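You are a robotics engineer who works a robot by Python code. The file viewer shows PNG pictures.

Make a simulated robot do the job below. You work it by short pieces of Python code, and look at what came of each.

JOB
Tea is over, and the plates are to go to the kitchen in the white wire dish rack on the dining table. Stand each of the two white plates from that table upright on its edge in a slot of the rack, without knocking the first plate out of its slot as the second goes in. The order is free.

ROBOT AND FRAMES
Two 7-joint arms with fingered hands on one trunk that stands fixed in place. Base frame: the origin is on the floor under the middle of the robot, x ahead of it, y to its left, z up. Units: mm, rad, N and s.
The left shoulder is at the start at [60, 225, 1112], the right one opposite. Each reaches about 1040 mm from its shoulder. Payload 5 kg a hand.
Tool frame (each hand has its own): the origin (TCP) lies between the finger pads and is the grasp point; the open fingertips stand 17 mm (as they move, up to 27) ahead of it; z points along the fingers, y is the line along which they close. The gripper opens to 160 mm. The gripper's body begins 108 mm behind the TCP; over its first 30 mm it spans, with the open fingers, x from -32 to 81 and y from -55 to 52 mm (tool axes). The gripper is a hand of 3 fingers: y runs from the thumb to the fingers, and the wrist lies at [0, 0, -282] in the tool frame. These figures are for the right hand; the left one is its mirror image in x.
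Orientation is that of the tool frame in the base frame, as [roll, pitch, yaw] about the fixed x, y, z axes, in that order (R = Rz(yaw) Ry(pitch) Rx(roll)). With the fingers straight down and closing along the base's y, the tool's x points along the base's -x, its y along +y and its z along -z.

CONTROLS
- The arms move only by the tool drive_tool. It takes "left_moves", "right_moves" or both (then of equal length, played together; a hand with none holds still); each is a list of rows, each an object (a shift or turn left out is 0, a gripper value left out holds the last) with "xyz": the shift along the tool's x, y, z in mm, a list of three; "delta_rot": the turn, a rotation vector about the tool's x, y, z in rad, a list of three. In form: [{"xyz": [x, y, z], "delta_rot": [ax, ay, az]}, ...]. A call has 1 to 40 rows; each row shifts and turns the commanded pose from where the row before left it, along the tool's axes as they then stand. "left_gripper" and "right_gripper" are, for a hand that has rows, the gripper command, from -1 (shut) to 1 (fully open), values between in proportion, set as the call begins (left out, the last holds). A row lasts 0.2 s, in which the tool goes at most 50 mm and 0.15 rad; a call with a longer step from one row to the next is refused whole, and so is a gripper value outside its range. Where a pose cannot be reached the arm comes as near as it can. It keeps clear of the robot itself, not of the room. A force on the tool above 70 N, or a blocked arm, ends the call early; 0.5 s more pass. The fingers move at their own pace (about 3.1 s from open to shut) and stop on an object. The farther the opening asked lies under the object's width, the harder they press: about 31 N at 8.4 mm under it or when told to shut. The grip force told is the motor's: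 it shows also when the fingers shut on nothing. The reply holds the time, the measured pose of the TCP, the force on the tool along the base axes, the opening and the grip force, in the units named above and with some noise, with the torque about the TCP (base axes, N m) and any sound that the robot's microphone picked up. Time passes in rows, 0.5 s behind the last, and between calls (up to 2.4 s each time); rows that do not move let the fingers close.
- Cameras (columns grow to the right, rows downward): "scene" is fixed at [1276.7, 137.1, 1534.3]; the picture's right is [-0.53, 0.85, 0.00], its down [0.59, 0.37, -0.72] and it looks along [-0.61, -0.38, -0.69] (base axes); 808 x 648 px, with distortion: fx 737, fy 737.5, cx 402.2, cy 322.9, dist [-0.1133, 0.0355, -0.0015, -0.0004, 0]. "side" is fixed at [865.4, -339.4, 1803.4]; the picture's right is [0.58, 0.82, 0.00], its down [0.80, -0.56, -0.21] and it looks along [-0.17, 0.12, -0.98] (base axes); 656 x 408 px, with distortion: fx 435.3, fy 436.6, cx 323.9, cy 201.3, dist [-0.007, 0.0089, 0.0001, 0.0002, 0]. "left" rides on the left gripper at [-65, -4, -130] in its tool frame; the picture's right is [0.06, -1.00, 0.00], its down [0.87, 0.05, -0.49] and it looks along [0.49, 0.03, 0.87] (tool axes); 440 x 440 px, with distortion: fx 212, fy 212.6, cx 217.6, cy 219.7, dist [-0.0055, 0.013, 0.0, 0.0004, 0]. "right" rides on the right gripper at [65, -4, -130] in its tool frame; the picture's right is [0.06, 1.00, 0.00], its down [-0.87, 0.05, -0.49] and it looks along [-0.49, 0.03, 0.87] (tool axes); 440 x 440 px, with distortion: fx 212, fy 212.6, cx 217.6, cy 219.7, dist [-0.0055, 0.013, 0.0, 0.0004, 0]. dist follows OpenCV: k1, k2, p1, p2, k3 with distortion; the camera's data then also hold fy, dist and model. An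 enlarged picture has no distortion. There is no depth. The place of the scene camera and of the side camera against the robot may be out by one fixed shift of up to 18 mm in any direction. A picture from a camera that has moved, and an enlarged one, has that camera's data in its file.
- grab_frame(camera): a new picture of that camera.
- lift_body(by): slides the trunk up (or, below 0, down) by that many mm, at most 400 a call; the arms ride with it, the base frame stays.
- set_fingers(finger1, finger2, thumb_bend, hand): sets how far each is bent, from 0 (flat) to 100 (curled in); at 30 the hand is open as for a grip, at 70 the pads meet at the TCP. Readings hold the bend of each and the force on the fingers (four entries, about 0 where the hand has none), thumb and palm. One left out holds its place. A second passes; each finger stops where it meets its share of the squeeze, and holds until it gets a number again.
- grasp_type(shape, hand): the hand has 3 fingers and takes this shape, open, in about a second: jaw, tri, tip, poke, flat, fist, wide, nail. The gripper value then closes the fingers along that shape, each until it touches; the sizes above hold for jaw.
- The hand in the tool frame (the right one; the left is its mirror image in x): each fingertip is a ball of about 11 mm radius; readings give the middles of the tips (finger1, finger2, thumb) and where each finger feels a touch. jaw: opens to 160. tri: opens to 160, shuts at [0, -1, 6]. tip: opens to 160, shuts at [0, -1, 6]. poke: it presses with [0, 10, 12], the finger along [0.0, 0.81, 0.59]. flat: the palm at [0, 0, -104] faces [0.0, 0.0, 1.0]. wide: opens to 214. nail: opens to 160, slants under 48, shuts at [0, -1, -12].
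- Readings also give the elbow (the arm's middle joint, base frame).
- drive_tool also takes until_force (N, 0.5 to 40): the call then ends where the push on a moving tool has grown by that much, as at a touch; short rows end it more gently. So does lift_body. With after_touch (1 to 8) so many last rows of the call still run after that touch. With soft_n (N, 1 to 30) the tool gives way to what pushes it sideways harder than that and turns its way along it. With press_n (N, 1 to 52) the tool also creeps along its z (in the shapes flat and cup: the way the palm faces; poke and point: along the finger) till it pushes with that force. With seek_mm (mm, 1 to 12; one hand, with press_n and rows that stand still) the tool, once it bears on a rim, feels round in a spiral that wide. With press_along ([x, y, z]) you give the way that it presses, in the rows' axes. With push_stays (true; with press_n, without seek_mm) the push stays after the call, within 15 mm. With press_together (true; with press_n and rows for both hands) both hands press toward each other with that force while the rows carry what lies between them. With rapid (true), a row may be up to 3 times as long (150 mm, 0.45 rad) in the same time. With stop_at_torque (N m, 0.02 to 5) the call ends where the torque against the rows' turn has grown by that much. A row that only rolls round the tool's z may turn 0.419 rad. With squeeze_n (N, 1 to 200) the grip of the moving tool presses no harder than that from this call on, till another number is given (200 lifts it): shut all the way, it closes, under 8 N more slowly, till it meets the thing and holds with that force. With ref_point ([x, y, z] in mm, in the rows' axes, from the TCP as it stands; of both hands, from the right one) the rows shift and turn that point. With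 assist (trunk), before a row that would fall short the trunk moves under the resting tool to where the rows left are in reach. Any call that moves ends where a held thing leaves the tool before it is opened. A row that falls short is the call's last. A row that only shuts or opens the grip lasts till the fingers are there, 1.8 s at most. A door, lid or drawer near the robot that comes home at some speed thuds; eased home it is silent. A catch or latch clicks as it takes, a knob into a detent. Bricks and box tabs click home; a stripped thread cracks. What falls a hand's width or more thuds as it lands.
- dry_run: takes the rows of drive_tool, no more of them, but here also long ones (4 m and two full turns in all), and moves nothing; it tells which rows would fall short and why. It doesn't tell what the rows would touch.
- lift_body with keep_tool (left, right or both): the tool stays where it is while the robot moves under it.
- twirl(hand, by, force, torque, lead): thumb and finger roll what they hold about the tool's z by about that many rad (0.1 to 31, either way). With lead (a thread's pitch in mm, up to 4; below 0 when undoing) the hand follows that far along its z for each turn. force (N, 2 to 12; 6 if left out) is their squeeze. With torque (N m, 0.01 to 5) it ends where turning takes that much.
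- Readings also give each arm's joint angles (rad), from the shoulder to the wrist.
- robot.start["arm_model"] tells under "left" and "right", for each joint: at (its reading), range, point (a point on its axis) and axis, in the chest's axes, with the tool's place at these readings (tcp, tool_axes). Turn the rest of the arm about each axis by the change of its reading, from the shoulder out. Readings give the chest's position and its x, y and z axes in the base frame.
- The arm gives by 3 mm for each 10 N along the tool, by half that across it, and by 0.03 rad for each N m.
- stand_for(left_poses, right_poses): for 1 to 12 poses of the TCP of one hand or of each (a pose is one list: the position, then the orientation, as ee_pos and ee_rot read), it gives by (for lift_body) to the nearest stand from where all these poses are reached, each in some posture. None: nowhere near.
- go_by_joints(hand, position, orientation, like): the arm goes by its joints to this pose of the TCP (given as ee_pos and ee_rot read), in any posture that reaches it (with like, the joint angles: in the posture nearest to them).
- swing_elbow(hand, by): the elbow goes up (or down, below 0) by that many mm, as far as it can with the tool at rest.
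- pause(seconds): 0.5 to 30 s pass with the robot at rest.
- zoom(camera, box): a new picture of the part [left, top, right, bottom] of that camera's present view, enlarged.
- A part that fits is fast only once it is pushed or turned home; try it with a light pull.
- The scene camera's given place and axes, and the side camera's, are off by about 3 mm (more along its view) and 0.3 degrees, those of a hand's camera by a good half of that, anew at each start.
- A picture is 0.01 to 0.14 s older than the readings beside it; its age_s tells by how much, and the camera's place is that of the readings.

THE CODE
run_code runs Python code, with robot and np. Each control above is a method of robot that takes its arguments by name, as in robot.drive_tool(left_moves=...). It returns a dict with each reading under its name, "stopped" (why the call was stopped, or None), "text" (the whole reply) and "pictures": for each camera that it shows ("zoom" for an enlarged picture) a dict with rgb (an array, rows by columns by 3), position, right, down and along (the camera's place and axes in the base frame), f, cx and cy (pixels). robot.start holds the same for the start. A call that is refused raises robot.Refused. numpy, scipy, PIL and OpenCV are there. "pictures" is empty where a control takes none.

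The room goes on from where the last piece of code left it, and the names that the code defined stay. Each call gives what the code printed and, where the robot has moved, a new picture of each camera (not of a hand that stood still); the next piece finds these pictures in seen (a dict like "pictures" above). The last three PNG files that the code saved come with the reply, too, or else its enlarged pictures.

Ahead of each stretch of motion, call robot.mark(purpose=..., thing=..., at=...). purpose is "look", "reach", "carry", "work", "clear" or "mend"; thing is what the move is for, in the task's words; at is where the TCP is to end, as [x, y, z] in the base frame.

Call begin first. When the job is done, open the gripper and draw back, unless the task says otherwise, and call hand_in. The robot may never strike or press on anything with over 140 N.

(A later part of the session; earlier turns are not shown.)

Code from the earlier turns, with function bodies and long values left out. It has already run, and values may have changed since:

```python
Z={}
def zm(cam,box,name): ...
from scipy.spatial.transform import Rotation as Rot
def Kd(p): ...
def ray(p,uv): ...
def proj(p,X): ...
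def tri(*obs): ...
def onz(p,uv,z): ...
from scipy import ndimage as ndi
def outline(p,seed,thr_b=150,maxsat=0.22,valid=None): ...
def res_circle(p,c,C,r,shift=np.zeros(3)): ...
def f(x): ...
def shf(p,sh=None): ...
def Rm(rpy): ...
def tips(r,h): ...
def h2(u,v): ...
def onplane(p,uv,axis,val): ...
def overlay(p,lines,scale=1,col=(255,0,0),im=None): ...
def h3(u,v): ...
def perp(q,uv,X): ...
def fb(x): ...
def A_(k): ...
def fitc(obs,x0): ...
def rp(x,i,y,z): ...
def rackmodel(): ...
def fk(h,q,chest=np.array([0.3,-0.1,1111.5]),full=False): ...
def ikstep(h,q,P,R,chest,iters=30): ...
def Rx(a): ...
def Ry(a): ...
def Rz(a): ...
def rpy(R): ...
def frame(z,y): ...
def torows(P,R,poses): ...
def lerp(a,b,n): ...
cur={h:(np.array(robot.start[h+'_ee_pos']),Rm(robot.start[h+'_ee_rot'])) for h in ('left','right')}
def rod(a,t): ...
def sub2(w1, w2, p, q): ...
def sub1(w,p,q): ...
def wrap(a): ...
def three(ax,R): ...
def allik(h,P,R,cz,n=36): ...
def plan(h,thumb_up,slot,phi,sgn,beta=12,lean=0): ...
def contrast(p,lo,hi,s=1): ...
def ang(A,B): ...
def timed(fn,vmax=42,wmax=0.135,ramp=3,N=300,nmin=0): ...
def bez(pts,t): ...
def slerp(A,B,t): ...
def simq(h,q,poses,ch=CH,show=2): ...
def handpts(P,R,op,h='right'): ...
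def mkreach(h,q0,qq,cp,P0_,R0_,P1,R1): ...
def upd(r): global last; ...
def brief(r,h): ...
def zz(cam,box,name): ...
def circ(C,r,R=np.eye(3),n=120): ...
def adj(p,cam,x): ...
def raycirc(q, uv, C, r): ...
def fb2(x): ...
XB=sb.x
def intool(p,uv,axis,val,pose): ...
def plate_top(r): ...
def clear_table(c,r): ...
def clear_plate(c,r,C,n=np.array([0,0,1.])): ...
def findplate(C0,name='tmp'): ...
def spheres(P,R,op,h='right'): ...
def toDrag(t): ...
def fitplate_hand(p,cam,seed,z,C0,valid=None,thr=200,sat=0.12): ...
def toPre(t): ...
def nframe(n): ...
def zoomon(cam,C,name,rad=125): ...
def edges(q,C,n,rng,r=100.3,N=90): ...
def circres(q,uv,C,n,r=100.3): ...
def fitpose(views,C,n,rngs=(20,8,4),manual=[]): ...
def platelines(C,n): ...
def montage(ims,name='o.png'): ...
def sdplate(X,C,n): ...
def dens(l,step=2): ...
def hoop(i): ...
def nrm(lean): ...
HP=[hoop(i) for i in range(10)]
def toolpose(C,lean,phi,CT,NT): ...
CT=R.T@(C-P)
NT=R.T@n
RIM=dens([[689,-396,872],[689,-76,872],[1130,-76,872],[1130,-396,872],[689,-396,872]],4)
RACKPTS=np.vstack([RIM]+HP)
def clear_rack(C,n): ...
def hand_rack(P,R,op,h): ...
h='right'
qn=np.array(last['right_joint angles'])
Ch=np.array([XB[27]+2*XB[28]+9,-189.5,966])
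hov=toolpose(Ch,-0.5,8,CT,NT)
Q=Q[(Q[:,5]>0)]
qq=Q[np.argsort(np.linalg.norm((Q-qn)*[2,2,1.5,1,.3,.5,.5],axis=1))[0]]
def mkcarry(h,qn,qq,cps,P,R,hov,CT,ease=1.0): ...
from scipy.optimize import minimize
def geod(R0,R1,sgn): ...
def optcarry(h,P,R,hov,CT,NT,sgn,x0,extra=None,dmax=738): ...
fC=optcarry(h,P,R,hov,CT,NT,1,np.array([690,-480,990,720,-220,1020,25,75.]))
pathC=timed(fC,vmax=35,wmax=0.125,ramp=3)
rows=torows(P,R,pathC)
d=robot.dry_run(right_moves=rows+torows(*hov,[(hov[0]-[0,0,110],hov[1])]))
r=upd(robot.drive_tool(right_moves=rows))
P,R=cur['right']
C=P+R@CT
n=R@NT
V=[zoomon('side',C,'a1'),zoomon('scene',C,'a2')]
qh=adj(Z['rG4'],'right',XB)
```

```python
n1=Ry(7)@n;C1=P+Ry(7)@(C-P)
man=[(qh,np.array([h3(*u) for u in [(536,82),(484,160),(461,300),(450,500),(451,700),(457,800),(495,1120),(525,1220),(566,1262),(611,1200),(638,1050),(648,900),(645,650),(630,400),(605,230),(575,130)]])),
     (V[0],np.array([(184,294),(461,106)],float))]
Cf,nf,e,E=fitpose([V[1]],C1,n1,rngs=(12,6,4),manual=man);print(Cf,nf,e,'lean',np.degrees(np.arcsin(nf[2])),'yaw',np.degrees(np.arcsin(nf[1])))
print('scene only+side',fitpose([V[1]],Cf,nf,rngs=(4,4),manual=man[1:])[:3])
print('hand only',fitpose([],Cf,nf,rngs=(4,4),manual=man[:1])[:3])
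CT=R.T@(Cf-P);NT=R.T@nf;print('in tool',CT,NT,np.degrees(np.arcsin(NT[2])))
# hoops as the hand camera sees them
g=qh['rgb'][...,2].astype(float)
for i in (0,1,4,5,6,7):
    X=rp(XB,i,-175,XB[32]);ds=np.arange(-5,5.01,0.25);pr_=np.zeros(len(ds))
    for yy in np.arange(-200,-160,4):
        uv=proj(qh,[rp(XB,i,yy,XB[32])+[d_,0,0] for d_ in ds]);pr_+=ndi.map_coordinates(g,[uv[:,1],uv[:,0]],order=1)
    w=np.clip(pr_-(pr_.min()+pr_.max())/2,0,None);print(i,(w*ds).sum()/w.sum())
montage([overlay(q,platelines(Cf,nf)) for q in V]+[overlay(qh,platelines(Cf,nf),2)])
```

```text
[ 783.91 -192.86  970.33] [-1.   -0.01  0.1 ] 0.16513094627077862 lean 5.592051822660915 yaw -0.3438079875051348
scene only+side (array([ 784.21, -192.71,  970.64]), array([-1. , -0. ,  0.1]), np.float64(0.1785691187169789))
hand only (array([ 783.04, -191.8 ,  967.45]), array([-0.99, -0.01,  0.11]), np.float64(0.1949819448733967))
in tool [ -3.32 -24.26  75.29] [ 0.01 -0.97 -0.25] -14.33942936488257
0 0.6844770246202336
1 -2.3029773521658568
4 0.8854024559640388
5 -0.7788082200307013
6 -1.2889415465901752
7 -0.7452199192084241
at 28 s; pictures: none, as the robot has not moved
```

```python
def slotrange(slot,lean,zc,yc=-189):
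    xs=np.arange(-15,45,0.5);x0_=XB[27]+XB[28]*slot;ok=[]
    for dx in xs:
        C=np.array([x0_+dx,yc,zc]);n=nrm(lean)
        c=min(sdplate(HP[slot],C,n).min(),sdplate(HP[slot+1],C,n).min())-2
        xb=C[0]-100*np.sin(np.radians(lean));xh=x0_+0.08*(zc-100-771)
        ok.append(c>0 and xh<xb<xh+30)
    ok=np.array(ok);return x0_+xs[ok].min(),x0_+xs[ok].max()
LEAN=3
for zc in (945,930,915,900,885,870,858): print(zc,slotrange(2,LEAN,zc))
def insertion(P,R,CT,NT,slot,lean,zend=851,yc=-188.8):
    C0=P+R@CT;n0=R@NT;n1=nrm(lean);w=np.cross(n0,n1);R1=Rot.from_rotvec(w/np.linalg.norm(w)*np.arcsin(np.linalg.norm(w))).as_matrix()@R
    x9=np.mean(slotrange(slot,lean,900));x8=np.mean(slotrange(slot,lean,860))
    zs=[];z=C0[2]
    while z>zend:
        z-=(2.5 if len(zs)==0 else 4.0 if len(zs)<5 else 5.0) if z>868 else 3.0 if z>862 else 1.8;zs.append(z)
    out=[]
    for z in zs:
        s=np.clip((C0[2]-z)/(C0[2]-945),0,1);s=s*s*(3-2*s)
        Ct=np.array([x8+(x9-x8)*(z-860)/40,yc,z]);C=C0*(1-s)+Ct*s;C[2]=z;Rr=slerp(R,R1,s)
        out.append((C-Rr@CT,Rr))
    return out
pathI=insertion(P,R,CT,NT,2,LEAN);print(len(pathI))
print([(round((p+r_@CT)[2]),round(float((p+r_@CT)[0]),1),round(float(clear_rack(p+r_@CT,r_@NT))+1,1)) for p,r_ in pathI])
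rows=torows(P,R,pathI);d=robot.dry_run(right_moves=rows);print(d['text'])
if 'every row is in reach' in d['text']:
    r=upd(robot.drive_tool(right_moves=rows,until_force=4));brief(r,'right')
    P,R=cur['right'];C=P+R@CT;n=R@NT;print(C,n)
    V=[zoomon('side',C,'a1'),zoomon('scene',C,'a2')];zz('right',[110,40,330,290],'rG5');qh=adj(Z['rG5'],'right',XB)
    montage([overlay(q,platelines(C,n)[:1]) for q in V]+[overlay(qh,platelines(C,n)[:1],2)])
```

```text
945 (np.float64(799.3469007878668), np.float64(821.8469007878668))
930 (np.float64(798.3469007878668), np.float64(816.8469007878668))
915 (np.float64(797.3469007878668), np.float64(808.3469007878668))
900 (np.float64(795.8469007878668), np.float64(801.8469007878668))
885 (np.float64(794.8469007878668), np.float64(800.8469007878668))
870 (np.float64(793.8469007878668), np.float64(800.3469007878668))
858 (np.float64(792.8469007878668), np.float64(799.3469007878668))
30
[(968, 784.4, 22.7), (964, 787.1, 18.6), (960, 791.0, 12.5), (956, 795.3, 6.7), (952, 799.1, 2.8), (947, 801.8, 2.8), (942, 801.7, 3.0), (937, 801.4, 2.9), (932, 801.0, 2.9), (927, 800.7, 2.9), (922, 800.3, 2.9), (917, 800.0, 2.9), (912, 799.7, 3.0), (907, 799.3, 3.1), (902, 799.0, 3.1), (897, 798.6, 3.1), (892, 798.3, 3.2), (887, 797.9, 3.2), (882, 797.6, 3.3), (877, 797.3, 3.3), (872, 796.9, 3.3), (867, 796.6, 3.4), (864, 796.4, 3.4), (861, 796.2, 3.4), (859, 796.0, 3.4), (857, 795.9, 3.5), (855, 795.8, 3.6), (854, 795.7, 3.6), (852, 795.5, 3.6), (850, 795.4, 3.6)]
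every row is in reach
right fingertips at the last pose, as now bent (base frame): [[812.0, -181.0, 928.0], [812.0, -211.0, 922.0], [793.0, -196.0, 923.0]]
t 30.4 stopped stopped in row 8 (right hand): the force on the tool changed by as much as was asked; the commanded pose now lies on the row's line, as far along as the tool got
time_s: 30.4
right_ee_pos: [809.4, -197.4, 1026.9]
right_ee_rot: [2.95, -0.14, 1.581]
right_contact_force: [0.5, 0.8, -3.2]
right_wrist_torque: [-0.01, -0.04, 0.06]
right_width: 1.0
right_finger_force: 30.9
right_shape: jaw
right_bend: [71.0, 71.0, 70.0]
right_finger forces: [13.3, 13.4, 0.0, 0.1, 27.2, 0.0]
right_fingertips: [[14.9, 8.2, 4.9], [-15.2, 8.3, 5.6], [-0.2, -11.0, 4.0]]
right_touch: [[14.9, 1.2, 5.0], [-14.4, 1.1, 5.7], [0.0, -3.1, 3.7]]
right_joint angles: [-0.204, 0.939, -0.323, 0.84, -0.353, 1.419, -0.417]
right_elbow: [400.8, -239.7, 1326.0]
right joints allow a turn about the tool's z of: [4.014, -2.793]
trunk travel left (down, up): [-498.0, 92.0]
chest position: [-0.0, -0.9, 1110.2]
chest axes: [[1.0, 0.0, -0.0001], [0.0, 1.0, 0.0], [0.0001, 0.0, 1.0]]
stopped in row 8 (right hand): the force on the tool changed by as much as was asked; the commanded pose now lies on the row's line, as far along as the tool got
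[ 799.85 -189.82  948.67] [-1.   -0.01  0.06]
at 30 s; pictures: scene, right, side, rG5.png
```

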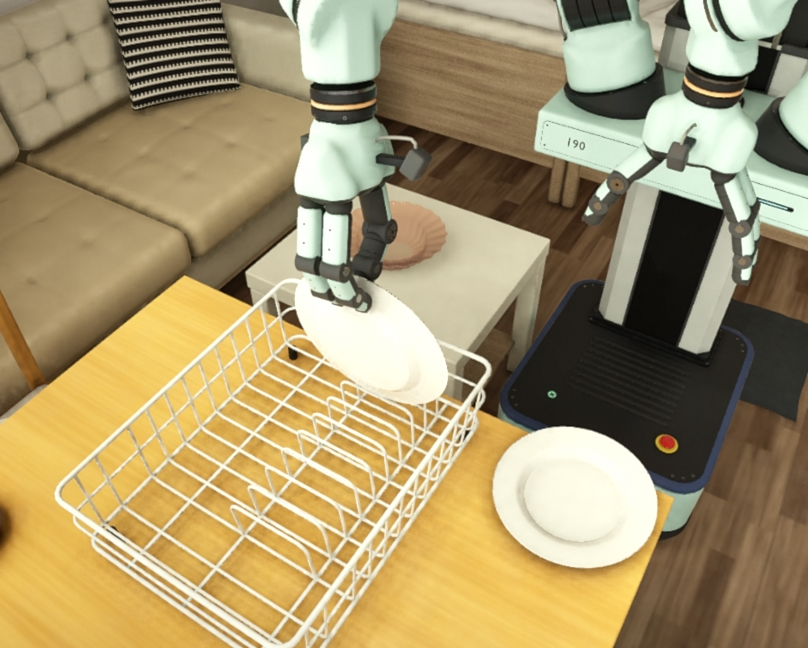

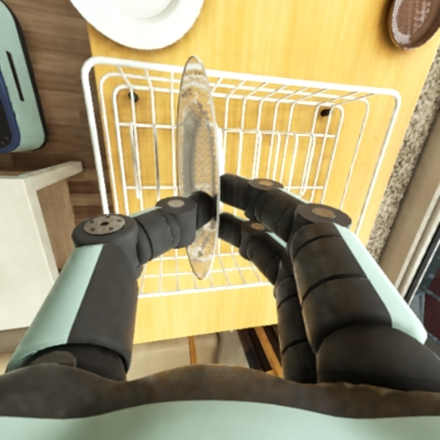

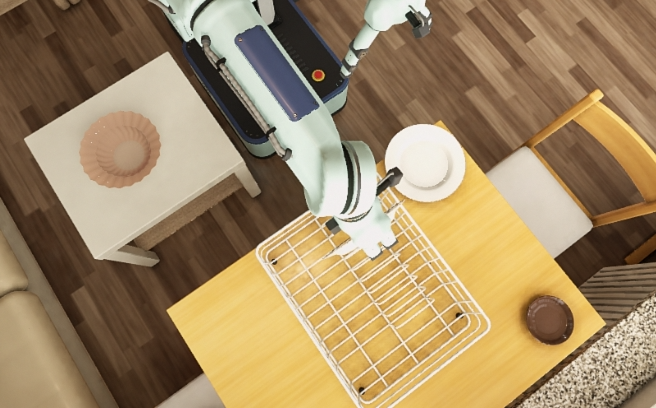

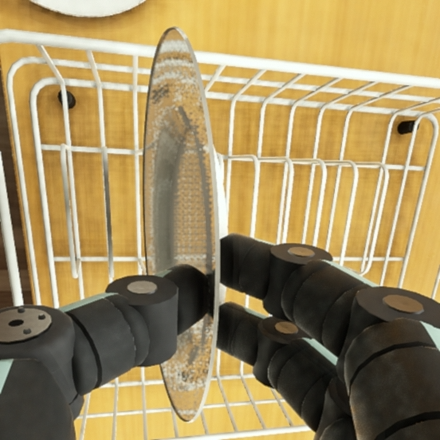

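```python
def autofit(h,C,n,name,box=[110,40,330,290],man=[]):
    V=[zoomon('side',C,'a1'),zoomon('scene',C,'a2')];zz(h,box,name);qh=adj(Z[name],h,XB)
    return V,qh
V,qh=autofit('right',C,n,'rG6')
Cf,nf,e,E=fitpose([V[1]],C+[-2,0,0],Ry(1.5)@n,rngs=(10,6,4));print(Cf,nf,e,'lean',np.degrees(np.arcsin(nf[2])))
montage([overlay(q,platelines(Cf,nf)[:1]+rackmodel()) for q in V],'o2.png');overlay(qh,platelines(Cf,nf)[:1]+rackmodel(),3).save('o.png')
```

```text
[ 798.66 -189.74  948.2 ] [-1.   -0.01  0.09] 0.05324144543180864 lean 5.088962588552762
at 30 s; pictures: rG6.png, o2.png, o.png
```

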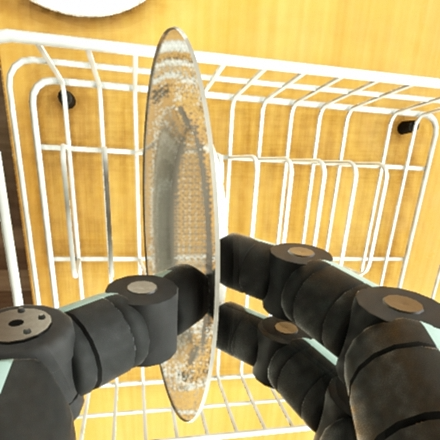

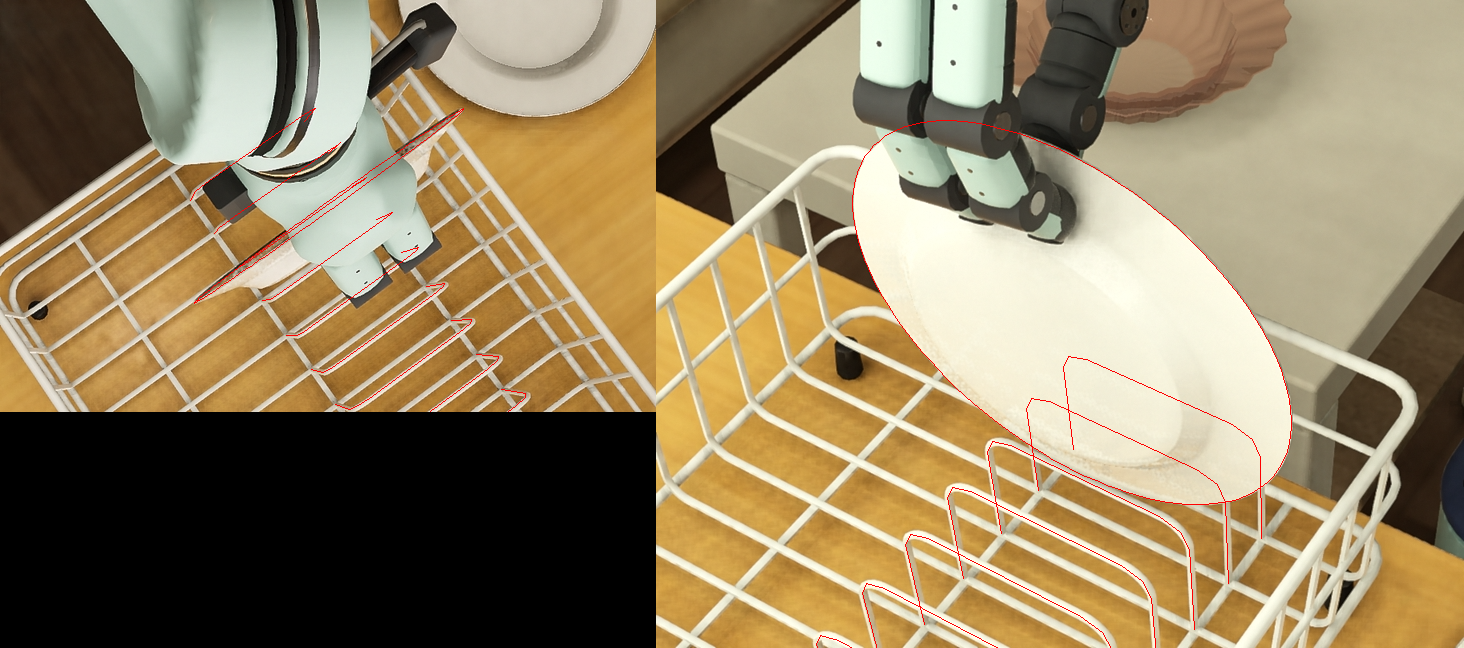

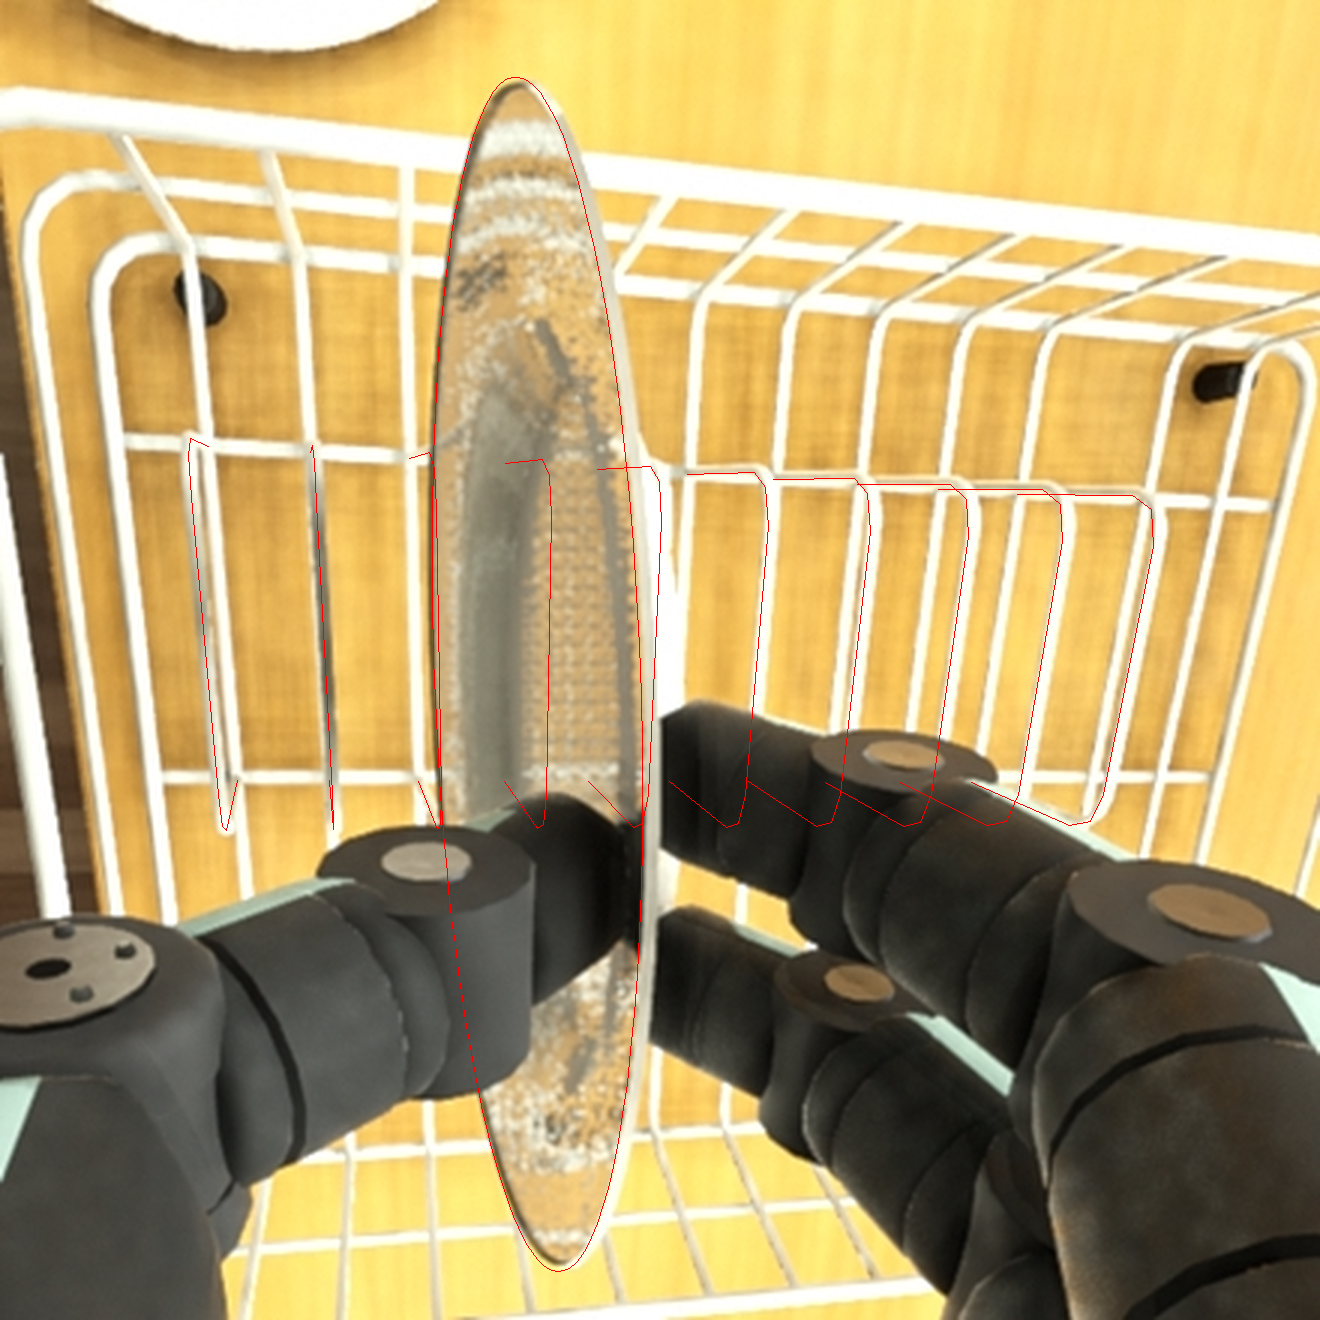

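```python
P,R=cur['right'];CT=R.T@(Cf-P);NT=R.T@nf;print(CT,np.degrees(np.arcsin(NT[2])))
def alignR(R,NT,lean):
    n0=R@NT;n1=nrm(lean);w=np.cross(n0,n1);return Rot.from_rotvec(w/np.linalg.norm(w)*np.arcsin(np.linalg.norm(w))).as_matrix()@R
def descent(R1,CT,slot,lean,z0,yc=-188.8,zend=850):
    zk=[945,930,915,900,885,870,858];xk=[np.mean(slotrange(slot,lean,z_))+0.5 for z_ in zk];xk[0]=xk[1]+1
    out=[];z=z0
    while z>zend:
        z-=5.0 if z>868 else 3.0 if z>862 else 1.8
        out.append((np.array([np.interp(z,zk[::-1],xk[::-1]),yc,z])-R1@CT,R1))
    return out,xk
LEAN=2;R1=alignR(R,NT,LEAN)
dsc,xk=descent(R1,CT,2,LEAN,948);print(xk)
pre=[]
for s,dz in ((0.0,3.5),(0.2,6),(0.5,6.5),(0.8,4.5),(1,0.5)):
    Rr=slerp(R,R1,s);Cc=Cf+(np.array([xk[0],-188.8,Cf[2]])-Cf)*s+[0,0,dz];pre.append((Cc-Rr@CT,Rr))
pathI=pre+dsc
print([(round((p+r_@CT)[2]),round(float((p+r_@CT)[0]),1),round(float(clear_rack(p+r_@CT,r_@NT))+1,1)) for p,r_ in pathI])
rows=torows(P,R,pathI);d=robot.dry_run(right_moves=rows);print(d['text'])
if 'every row is in reach' in d['text']:
    r=upd(robot.drive_tool(right_moves=rows,until_force=4));brief(r,'right')
    P,R=cur['right'];C=P+R@CT;n=R@NT;print(C,n)
    V,qh=autofit('right',C,n,'rG7')
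    Cf,nf,e,E=fitpose([V[1]],C,n,rngs=(10,6,4));print(Cf,nf,e,'lean',np.degrees(np.arcsin(nf[2])))
    montage([overlay(q,platelines(Cf,nf)[:1]+rackmodel()) for q in V],'o2.png');overlay(qh,platelines(Cf,nf)[:1]+rackmodel(),2).save('o.png')
```

```text
[ -3.29 -25.52  75.54] -16.017871002360877
[np.float64(807.5969007878668), np.float64(806.5969007878668), np.float64(802.3469007878668), np.float64(798.0969007878668), np.float64(797.3469007878668), np.float64(796.5969007878668), np.float64(795.5969007878668)]
[(952, 798.7, 2.6), (954, 800.4, 5.2), (955, 803.1, 7.1), (953, 805.8, 8.9), (949, 807.6, 10.4), (943, 807.5, 10.3), (938, 807.1, 10.2), (933, 806.8, 9.4), (928, 806.0, 8.5), (923, 804.6, 7.9), (918, 803.2, 5.4), (913, 801.8, 3.0), (908, 800.4, 2.2), (903, 798.9, 2.4), (898, 798.0, 3.2), (893, 797.7, 3.2), (888, 797.5, 3.3), (883, 797.2, 3.3), (878, 797.0, 3.3), (873, 796.7, 3.4), (868, 796.4, 3.4), (865, 796.2, 3.5), (862, 795.9, 3.5), (860, 795.8, 3.6), (858, 795.6, 3.6), (857, 795.6, 3.6), (855, 795.6, 3.5), (853, 795.6, 3.3), (851, 795.6, 3.2), (849, 795.6, 3.1)]
every row is in reach
right fingertips at the last pose, as now bent (base frame): [[812.0, -180.0, 929.0], [813.0, -210.0, 924.0], [794.0, -194.0, 923.0]]
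t 35.4 stopped stopped in row 22 (right hand): the force on the tool changed by as much as was asked; the commanded pose now lies on the row's line, as far along as the tool got
time_s: 35.4
right_ee_pos: [805.4, -195.1, 952.9]
right_ee_rot: [2.893, -0.14, 1.575]
right_contact_force: [0.0, 0.1, -0.8]
right_wrist_torque: [-0.01, 0.01, 0.02]
right_width: 1.1
right_finger_force: 31.5
right_shape: jaw
right_bend: [71.0, 71.0, 69.0]
right_finger forces: [14.5, 14.0, 0.0, 0.0, 28.4, 0.1]
right_fingertips: [[14.9, 8.2, 4.9], [-15.2, 8.3, 5.6], [-0.2, -11.0, 4.0]]
right_touch: [[14.9, 0.7, 5.4], [-14.6, 1.1, 4.9], [0.6, -3.6, 3.6]]
right_joint angles: [-0.192, 0.915, -0.297, 1.098, -0.257, 1.058, -0.291]
right_elbow: [396.8, -248.7, 1328.8]
right joints allow a turn about the tool's z of: [4.014, -2.967]
trunk travel left (down, up): [-498.0, 92.0]
chest position: [-0.0, -1.0, 1110.2]
chest axes: [[1.0, 0.0, -0.0001], [0.0, 1.0, 0.0001], [0.0001, -0.0001, 1.0]]
stopped in row 22 (right hand): the force on the tool changed by as much as was asked; the commanded pose now lies on the row's line, as far along as the tool got
[ 799.22 -187.29  873.73] [-1.    0.    0.03]
[ 797.67 -188.49  874.19] [-1.    0.    0.04] 0.14024036864834244 lean 2.3899787915291926
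at 35 s; pictures: scene, right, side, rG7.png, o2.png, o.png
```

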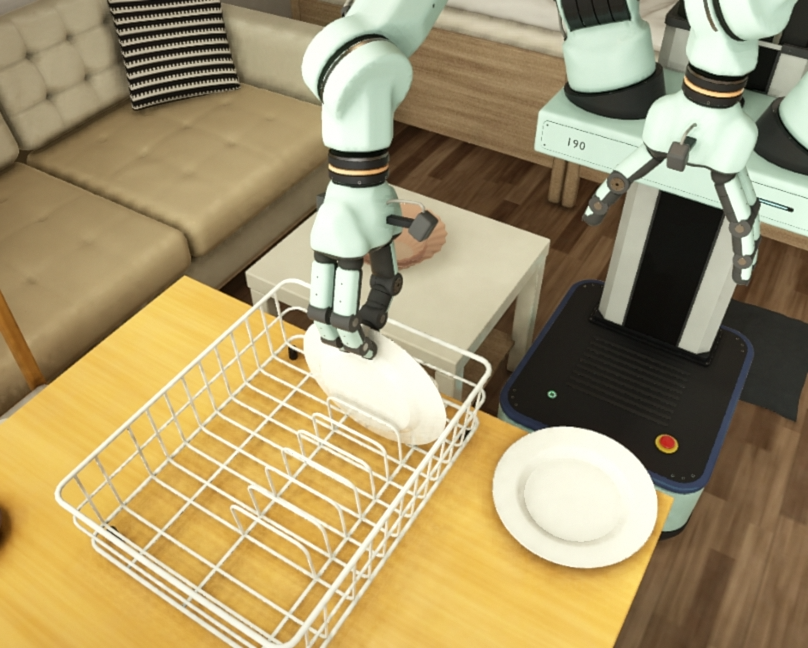

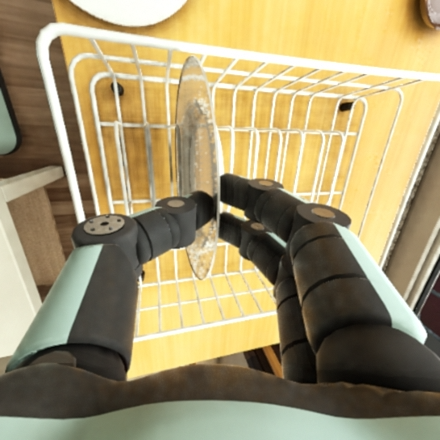

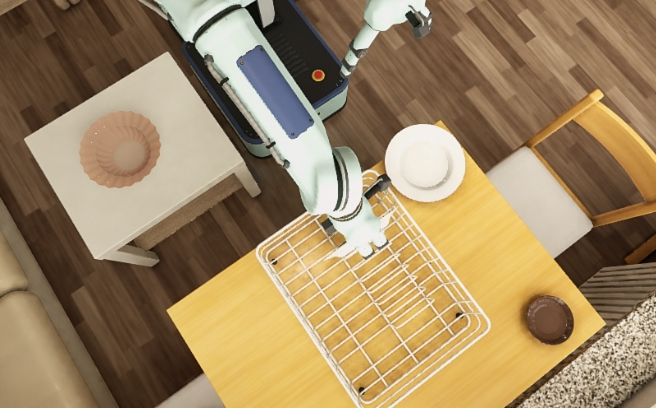

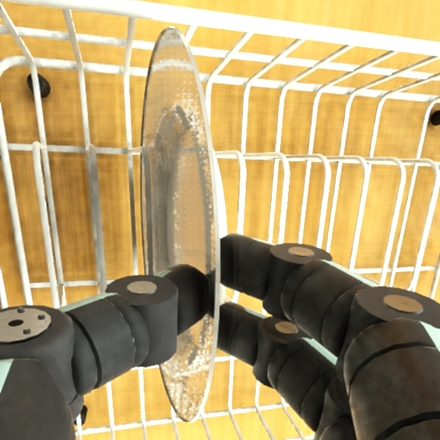

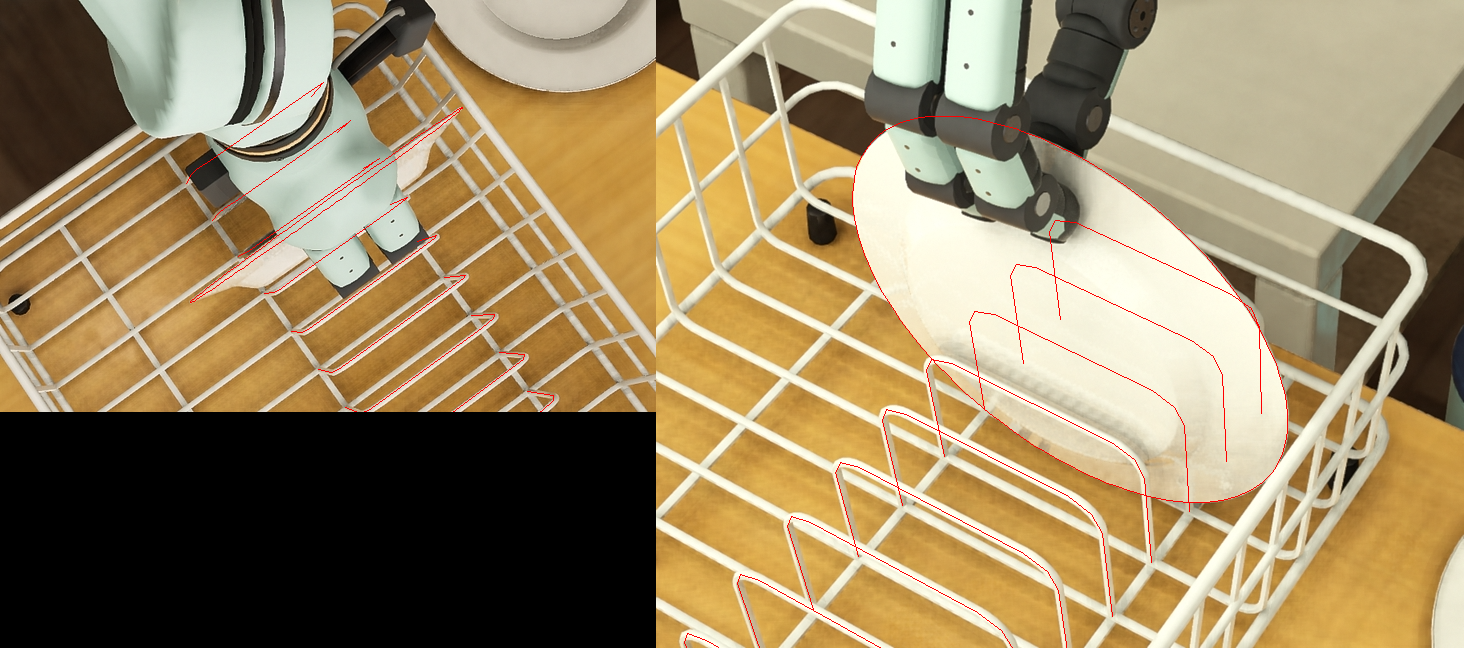

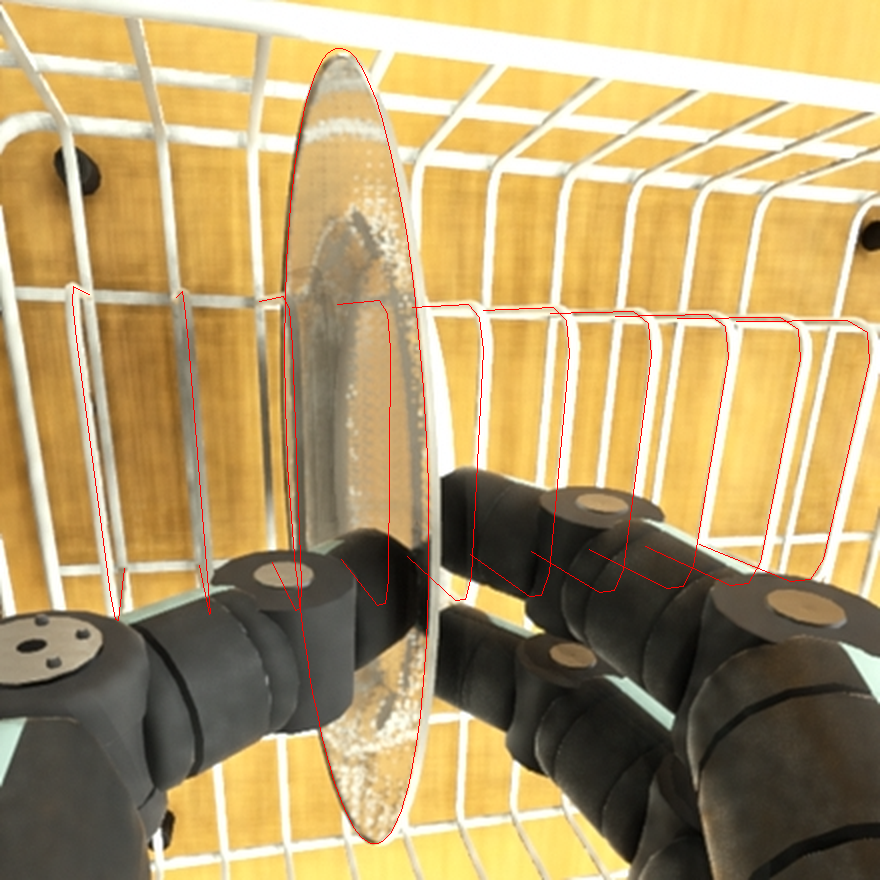

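```python
zz('scene',[340,385,460,470],'c1');zz('side',[315,195,405,270],'c2')
print('bottom',Cf-100.3*np.array([nf[2],0,-nf[0]]))
CT=R.T@(Cf-P);NT=R.T@nf;print(CT,np.degrees(np.arcsin(NT[2])))
print([round(float(sdplate(HP[i],Cf,nf).min()-2),1) for i in (2,3)], 'rim',sdplate(RIM,Cf,nf).min())
```

```text
bottom [ 793.49 -188.49  773.97]
[ -4.4  -26.87  74.55] -16.575233785765768
[4.8, 2.7] rim 12.22097240582699
at 35 s; pictures: c1.png, c2.png
```

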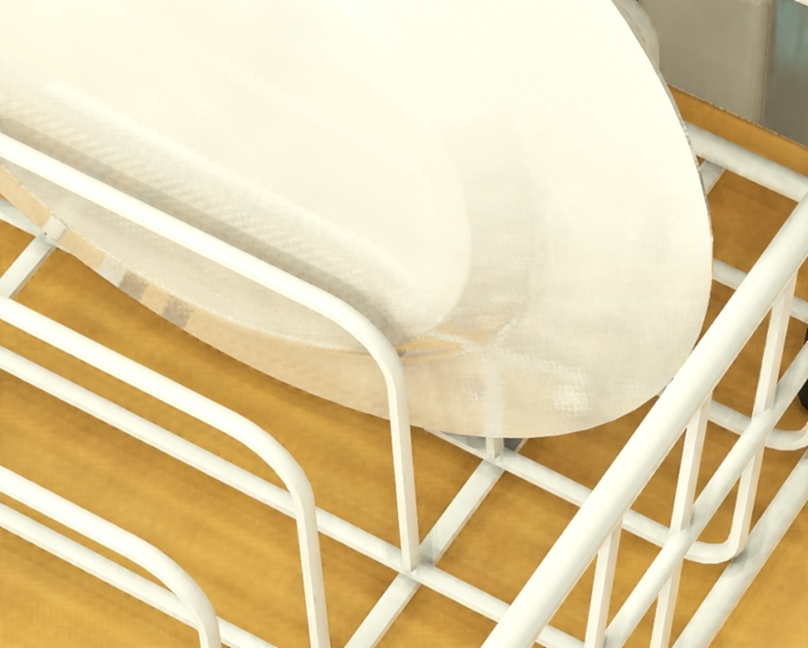

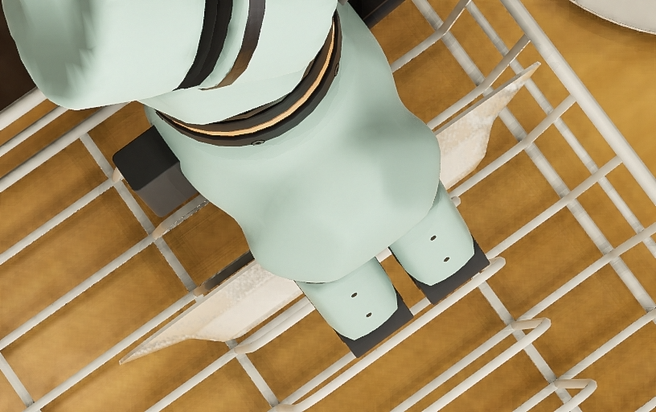

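```python
robot.mark(purpose='clear',thing='right white plate, standing in the rack',at=[560,-470,1080])
r=upd(robot.drive_tool(right_moves=[{'xyz':[0,0,0]}]*2,right_gripper=-0.42));brief(r,'right')
V,qh=autofit('right',Cf,nf,'rG8')
Cf,nf,e,E=fitpose([V[1]],Cf+[3,0,0],Ry(3)@nf,rngs=(25,14,8,4));print(Cf,nf,e,'lean',np.degrees(np.arcsin(nf[2])))
montage([overlay(q,platelines(Cf,nf)[:1]) for q in V]+[overlay(qh,platelines(Cf,nf)[:1],1)])
```

```text
t 37.3 stopped None
time_s: 37.3
right_ee_pos: [803.8, -195.4, 953.5]
right_ee_rot: [2.893, -0.14, 1.575]
right_contact_force: [-0.4, 0.4, 0.3]
right_mean force: [0.09, -0.28, 0.1]
right_wrist_torque: [0.0, -0.02, 0.0]
right_width: 46.9
right_finger_force: 0.1
right_shape: jaw
right_bend: [59.0, 59.0, 58.0]
right_finger forces: [0.1, 0.0, 0.0, 0.1, 0.0, 0.1]
right_fingertips: [[14.9, 33.7, 6.5], [-14.6, 33.2, 6.0], [0.0, -35.9, 4.4]]
right_joint angles: [-0.19, 0.913, -0.297, 1.103, -0.255, 1.054, -0.291]
right_elbow: [397.1, -247.4, 1330.8]
right joints allow a turn about the tool's z of: [4.014, -2.967]
trunk travel left (down, up): [-498.0, 92.0]
chest position: [-0.0, -0.9, 1110.2]
chest axes: [[1.0, 0.0, -0.0001], [0.0, 1.0, 0.0], [0.0001, 0.0, 1.0]]
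[ 804.03 -192.72  872.78] [-0.99 -0.    0.11] 0.14817156823431787 lean 6.511028321235559
at 37 s; pictures: scene, right, side, rG8.png, o.png
```

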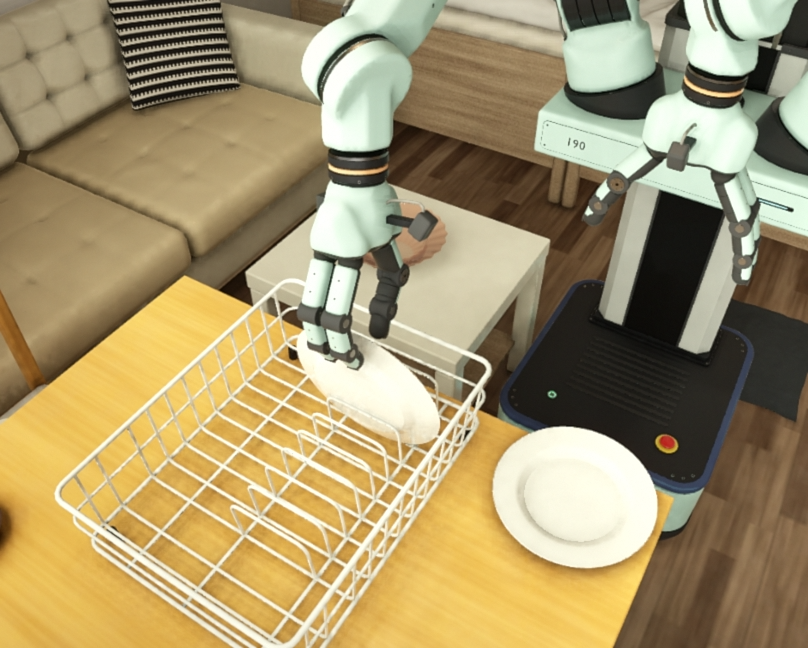

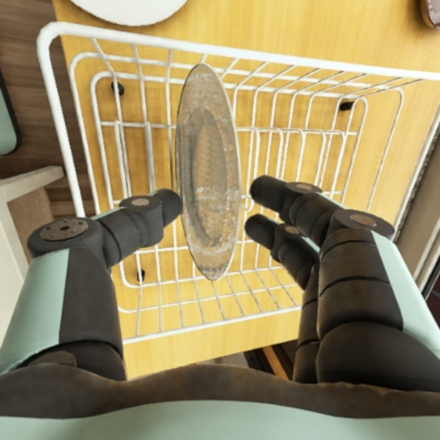

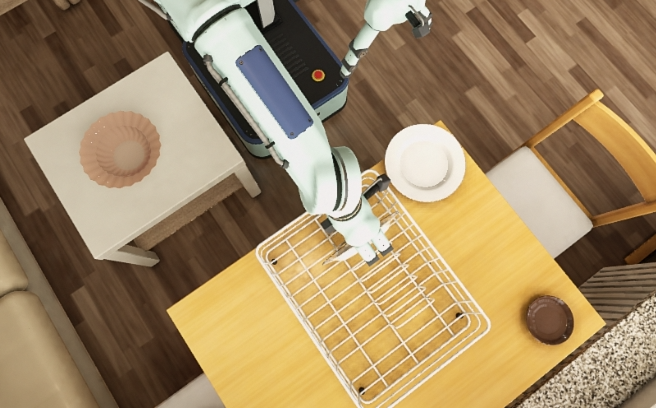

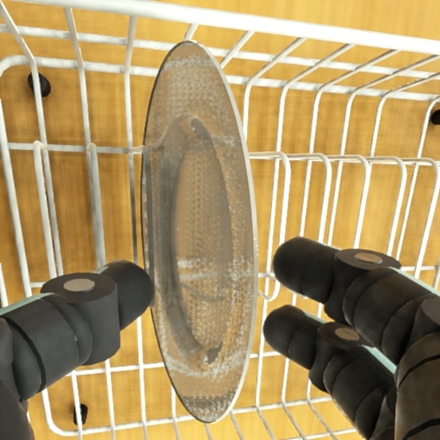

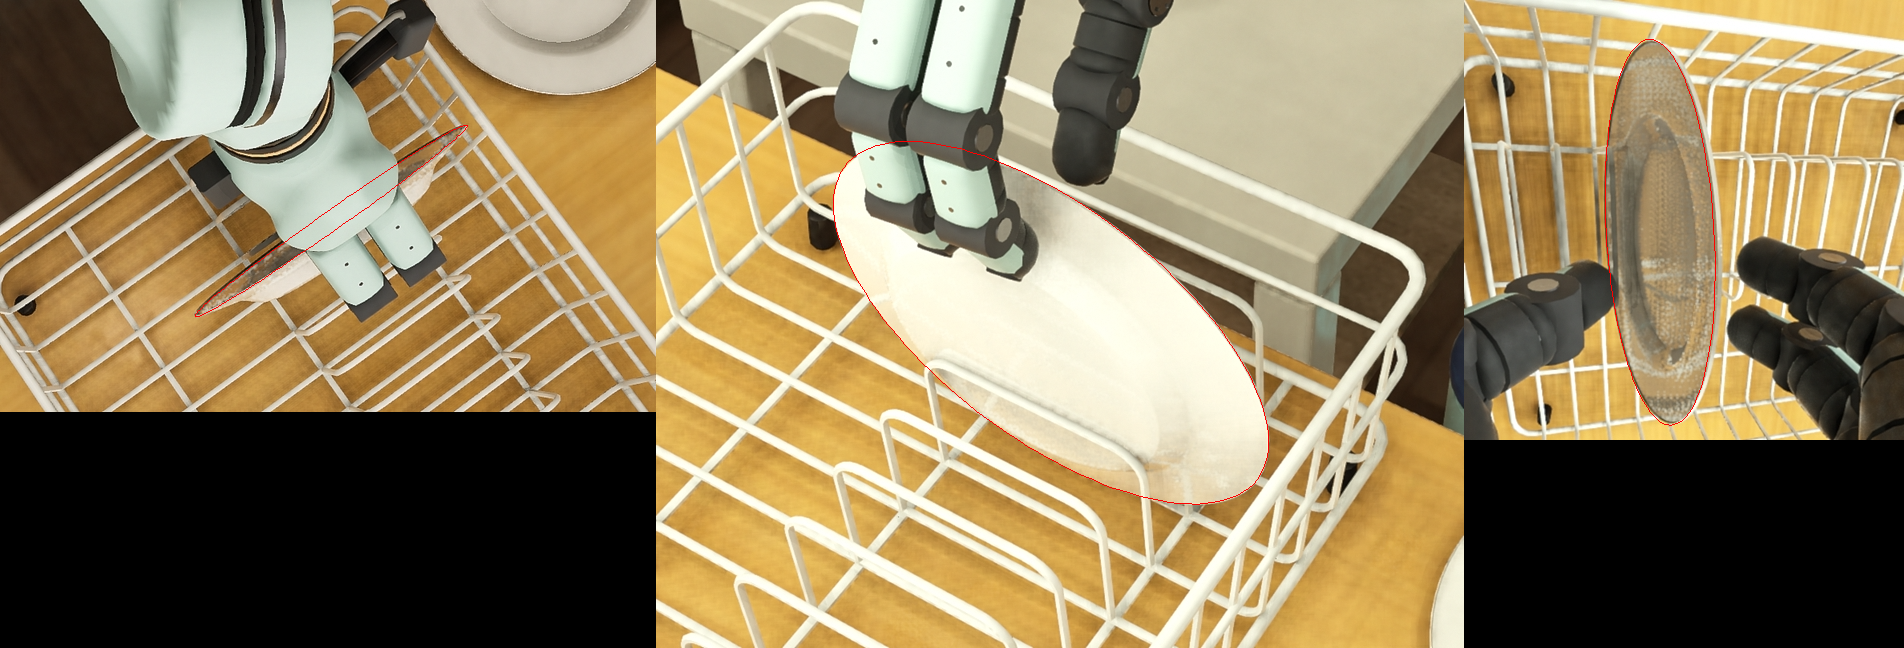

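```python
V,qh=autofit('right',Cf,nf,'rG9')
C1_,n1_,e,E=fitpose([V[1]],Cf,nf,rngs=(14,8,4));print(C1_,n1_,'lean',np.degrees(np.arcsin(n1_[2])))
P,R=cur['right'];Pend=np.array([620,-400,1050.])
pathX=timed(lambda t:(bez([P,P+[3,0,105],[760,-260,1065],Pend],t),R),vmax=38,ramp=3);print(len(pathX))
print([round(clear_plate(*spheres(p,r_,47),C1_,n1_).min()) for p,r_ in [(P,R)]+pathX])
rows=torows(P,R,pathX);d=robot.dry_run(right_moves=rows);print(d['text'])
if 'every row is in reach' in d['text'] and np.linalg.norm(C1_-Cf)<3:
    robot.mark(purpose='clear',thing='right white plate, standing in the rack',at=[float(v) for v in Pend])
    r=upd(robot.drive_tool(right_moves=rows,right_gripper=1));brief(r,'right')
    V=[zoomon('side',C1_,'a1'),zoomon('scene',C1_,'a2')]
    C1_,n1_,e,E=fitpose([V[1]],C1_,n1_,rngs=(14,8,4));print(C1_,n1_,'lean',np.degrees(np.arcsin(n1_[2])))
    montage([overlay(q,platelines(C1_,n1_)[:1]+rackmodel()) for q in V])
```

```text
[ 804.22 -192.56  873.06] [-0.99 -0.    0.11] lean 6.530877198060552
12
[7, 9, 13, 31, 57, 77, 98, 120, 146, 173, 194, 209, 217]
every row is in reach
right fingertips at the last pose, as now bent (base frame): [[654.0, -385.0, 1054.0], [654.0, -415.0, 1050.0], [588.0, -398.0, 1036.0]]
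t 40.1 stopped None
time_s: 40.1
right_ee_pos: [620.0, -400.8, 1050.3]
right_ee_rot: [2.891, -0.143, 1.57]
right_contact_force: [-0.5, -0.1, 0.1]
right_wrist_torque: [0.02, 0.02, -0.01]
right_width: 159.9
right_finger_force: 0.1
right_shape: jaw
right_bend: [30.0, 30.0, 30.0]
right_finger forces: [0.1, 0.1, 0.1, 0.0, 0.0, 0.0]
right_fingertips: [[14.4, 91.6, 5.5], [-14.8, 91.4, 6.1], [-0.2, -91.2, 5.7]]
right_joint angles: [-0.009, 0.339, -0.342, 1.635, -0.286, 1.031, -0.6]
right_elbow: [228.9, -363.8, 1452.7]
right joints allow a turn about the tool's z of: [5.411, -2.618]
trunk travel left (down, up): [-498.0, 92.0]
chest position: [-0.1, -1.0, 1110.3]
chest axes: [[1.0, 0.0, 0.0], [0.0, 1.0, 0.0001], [0.0, -0.0001, 1.0]]
[ 804.21 -192.61  872.83] [-0.99 -0.    0.12] lean 6.629542892681081
at 40 s; pictures: scene, right, side, rG9.png, o.png
```

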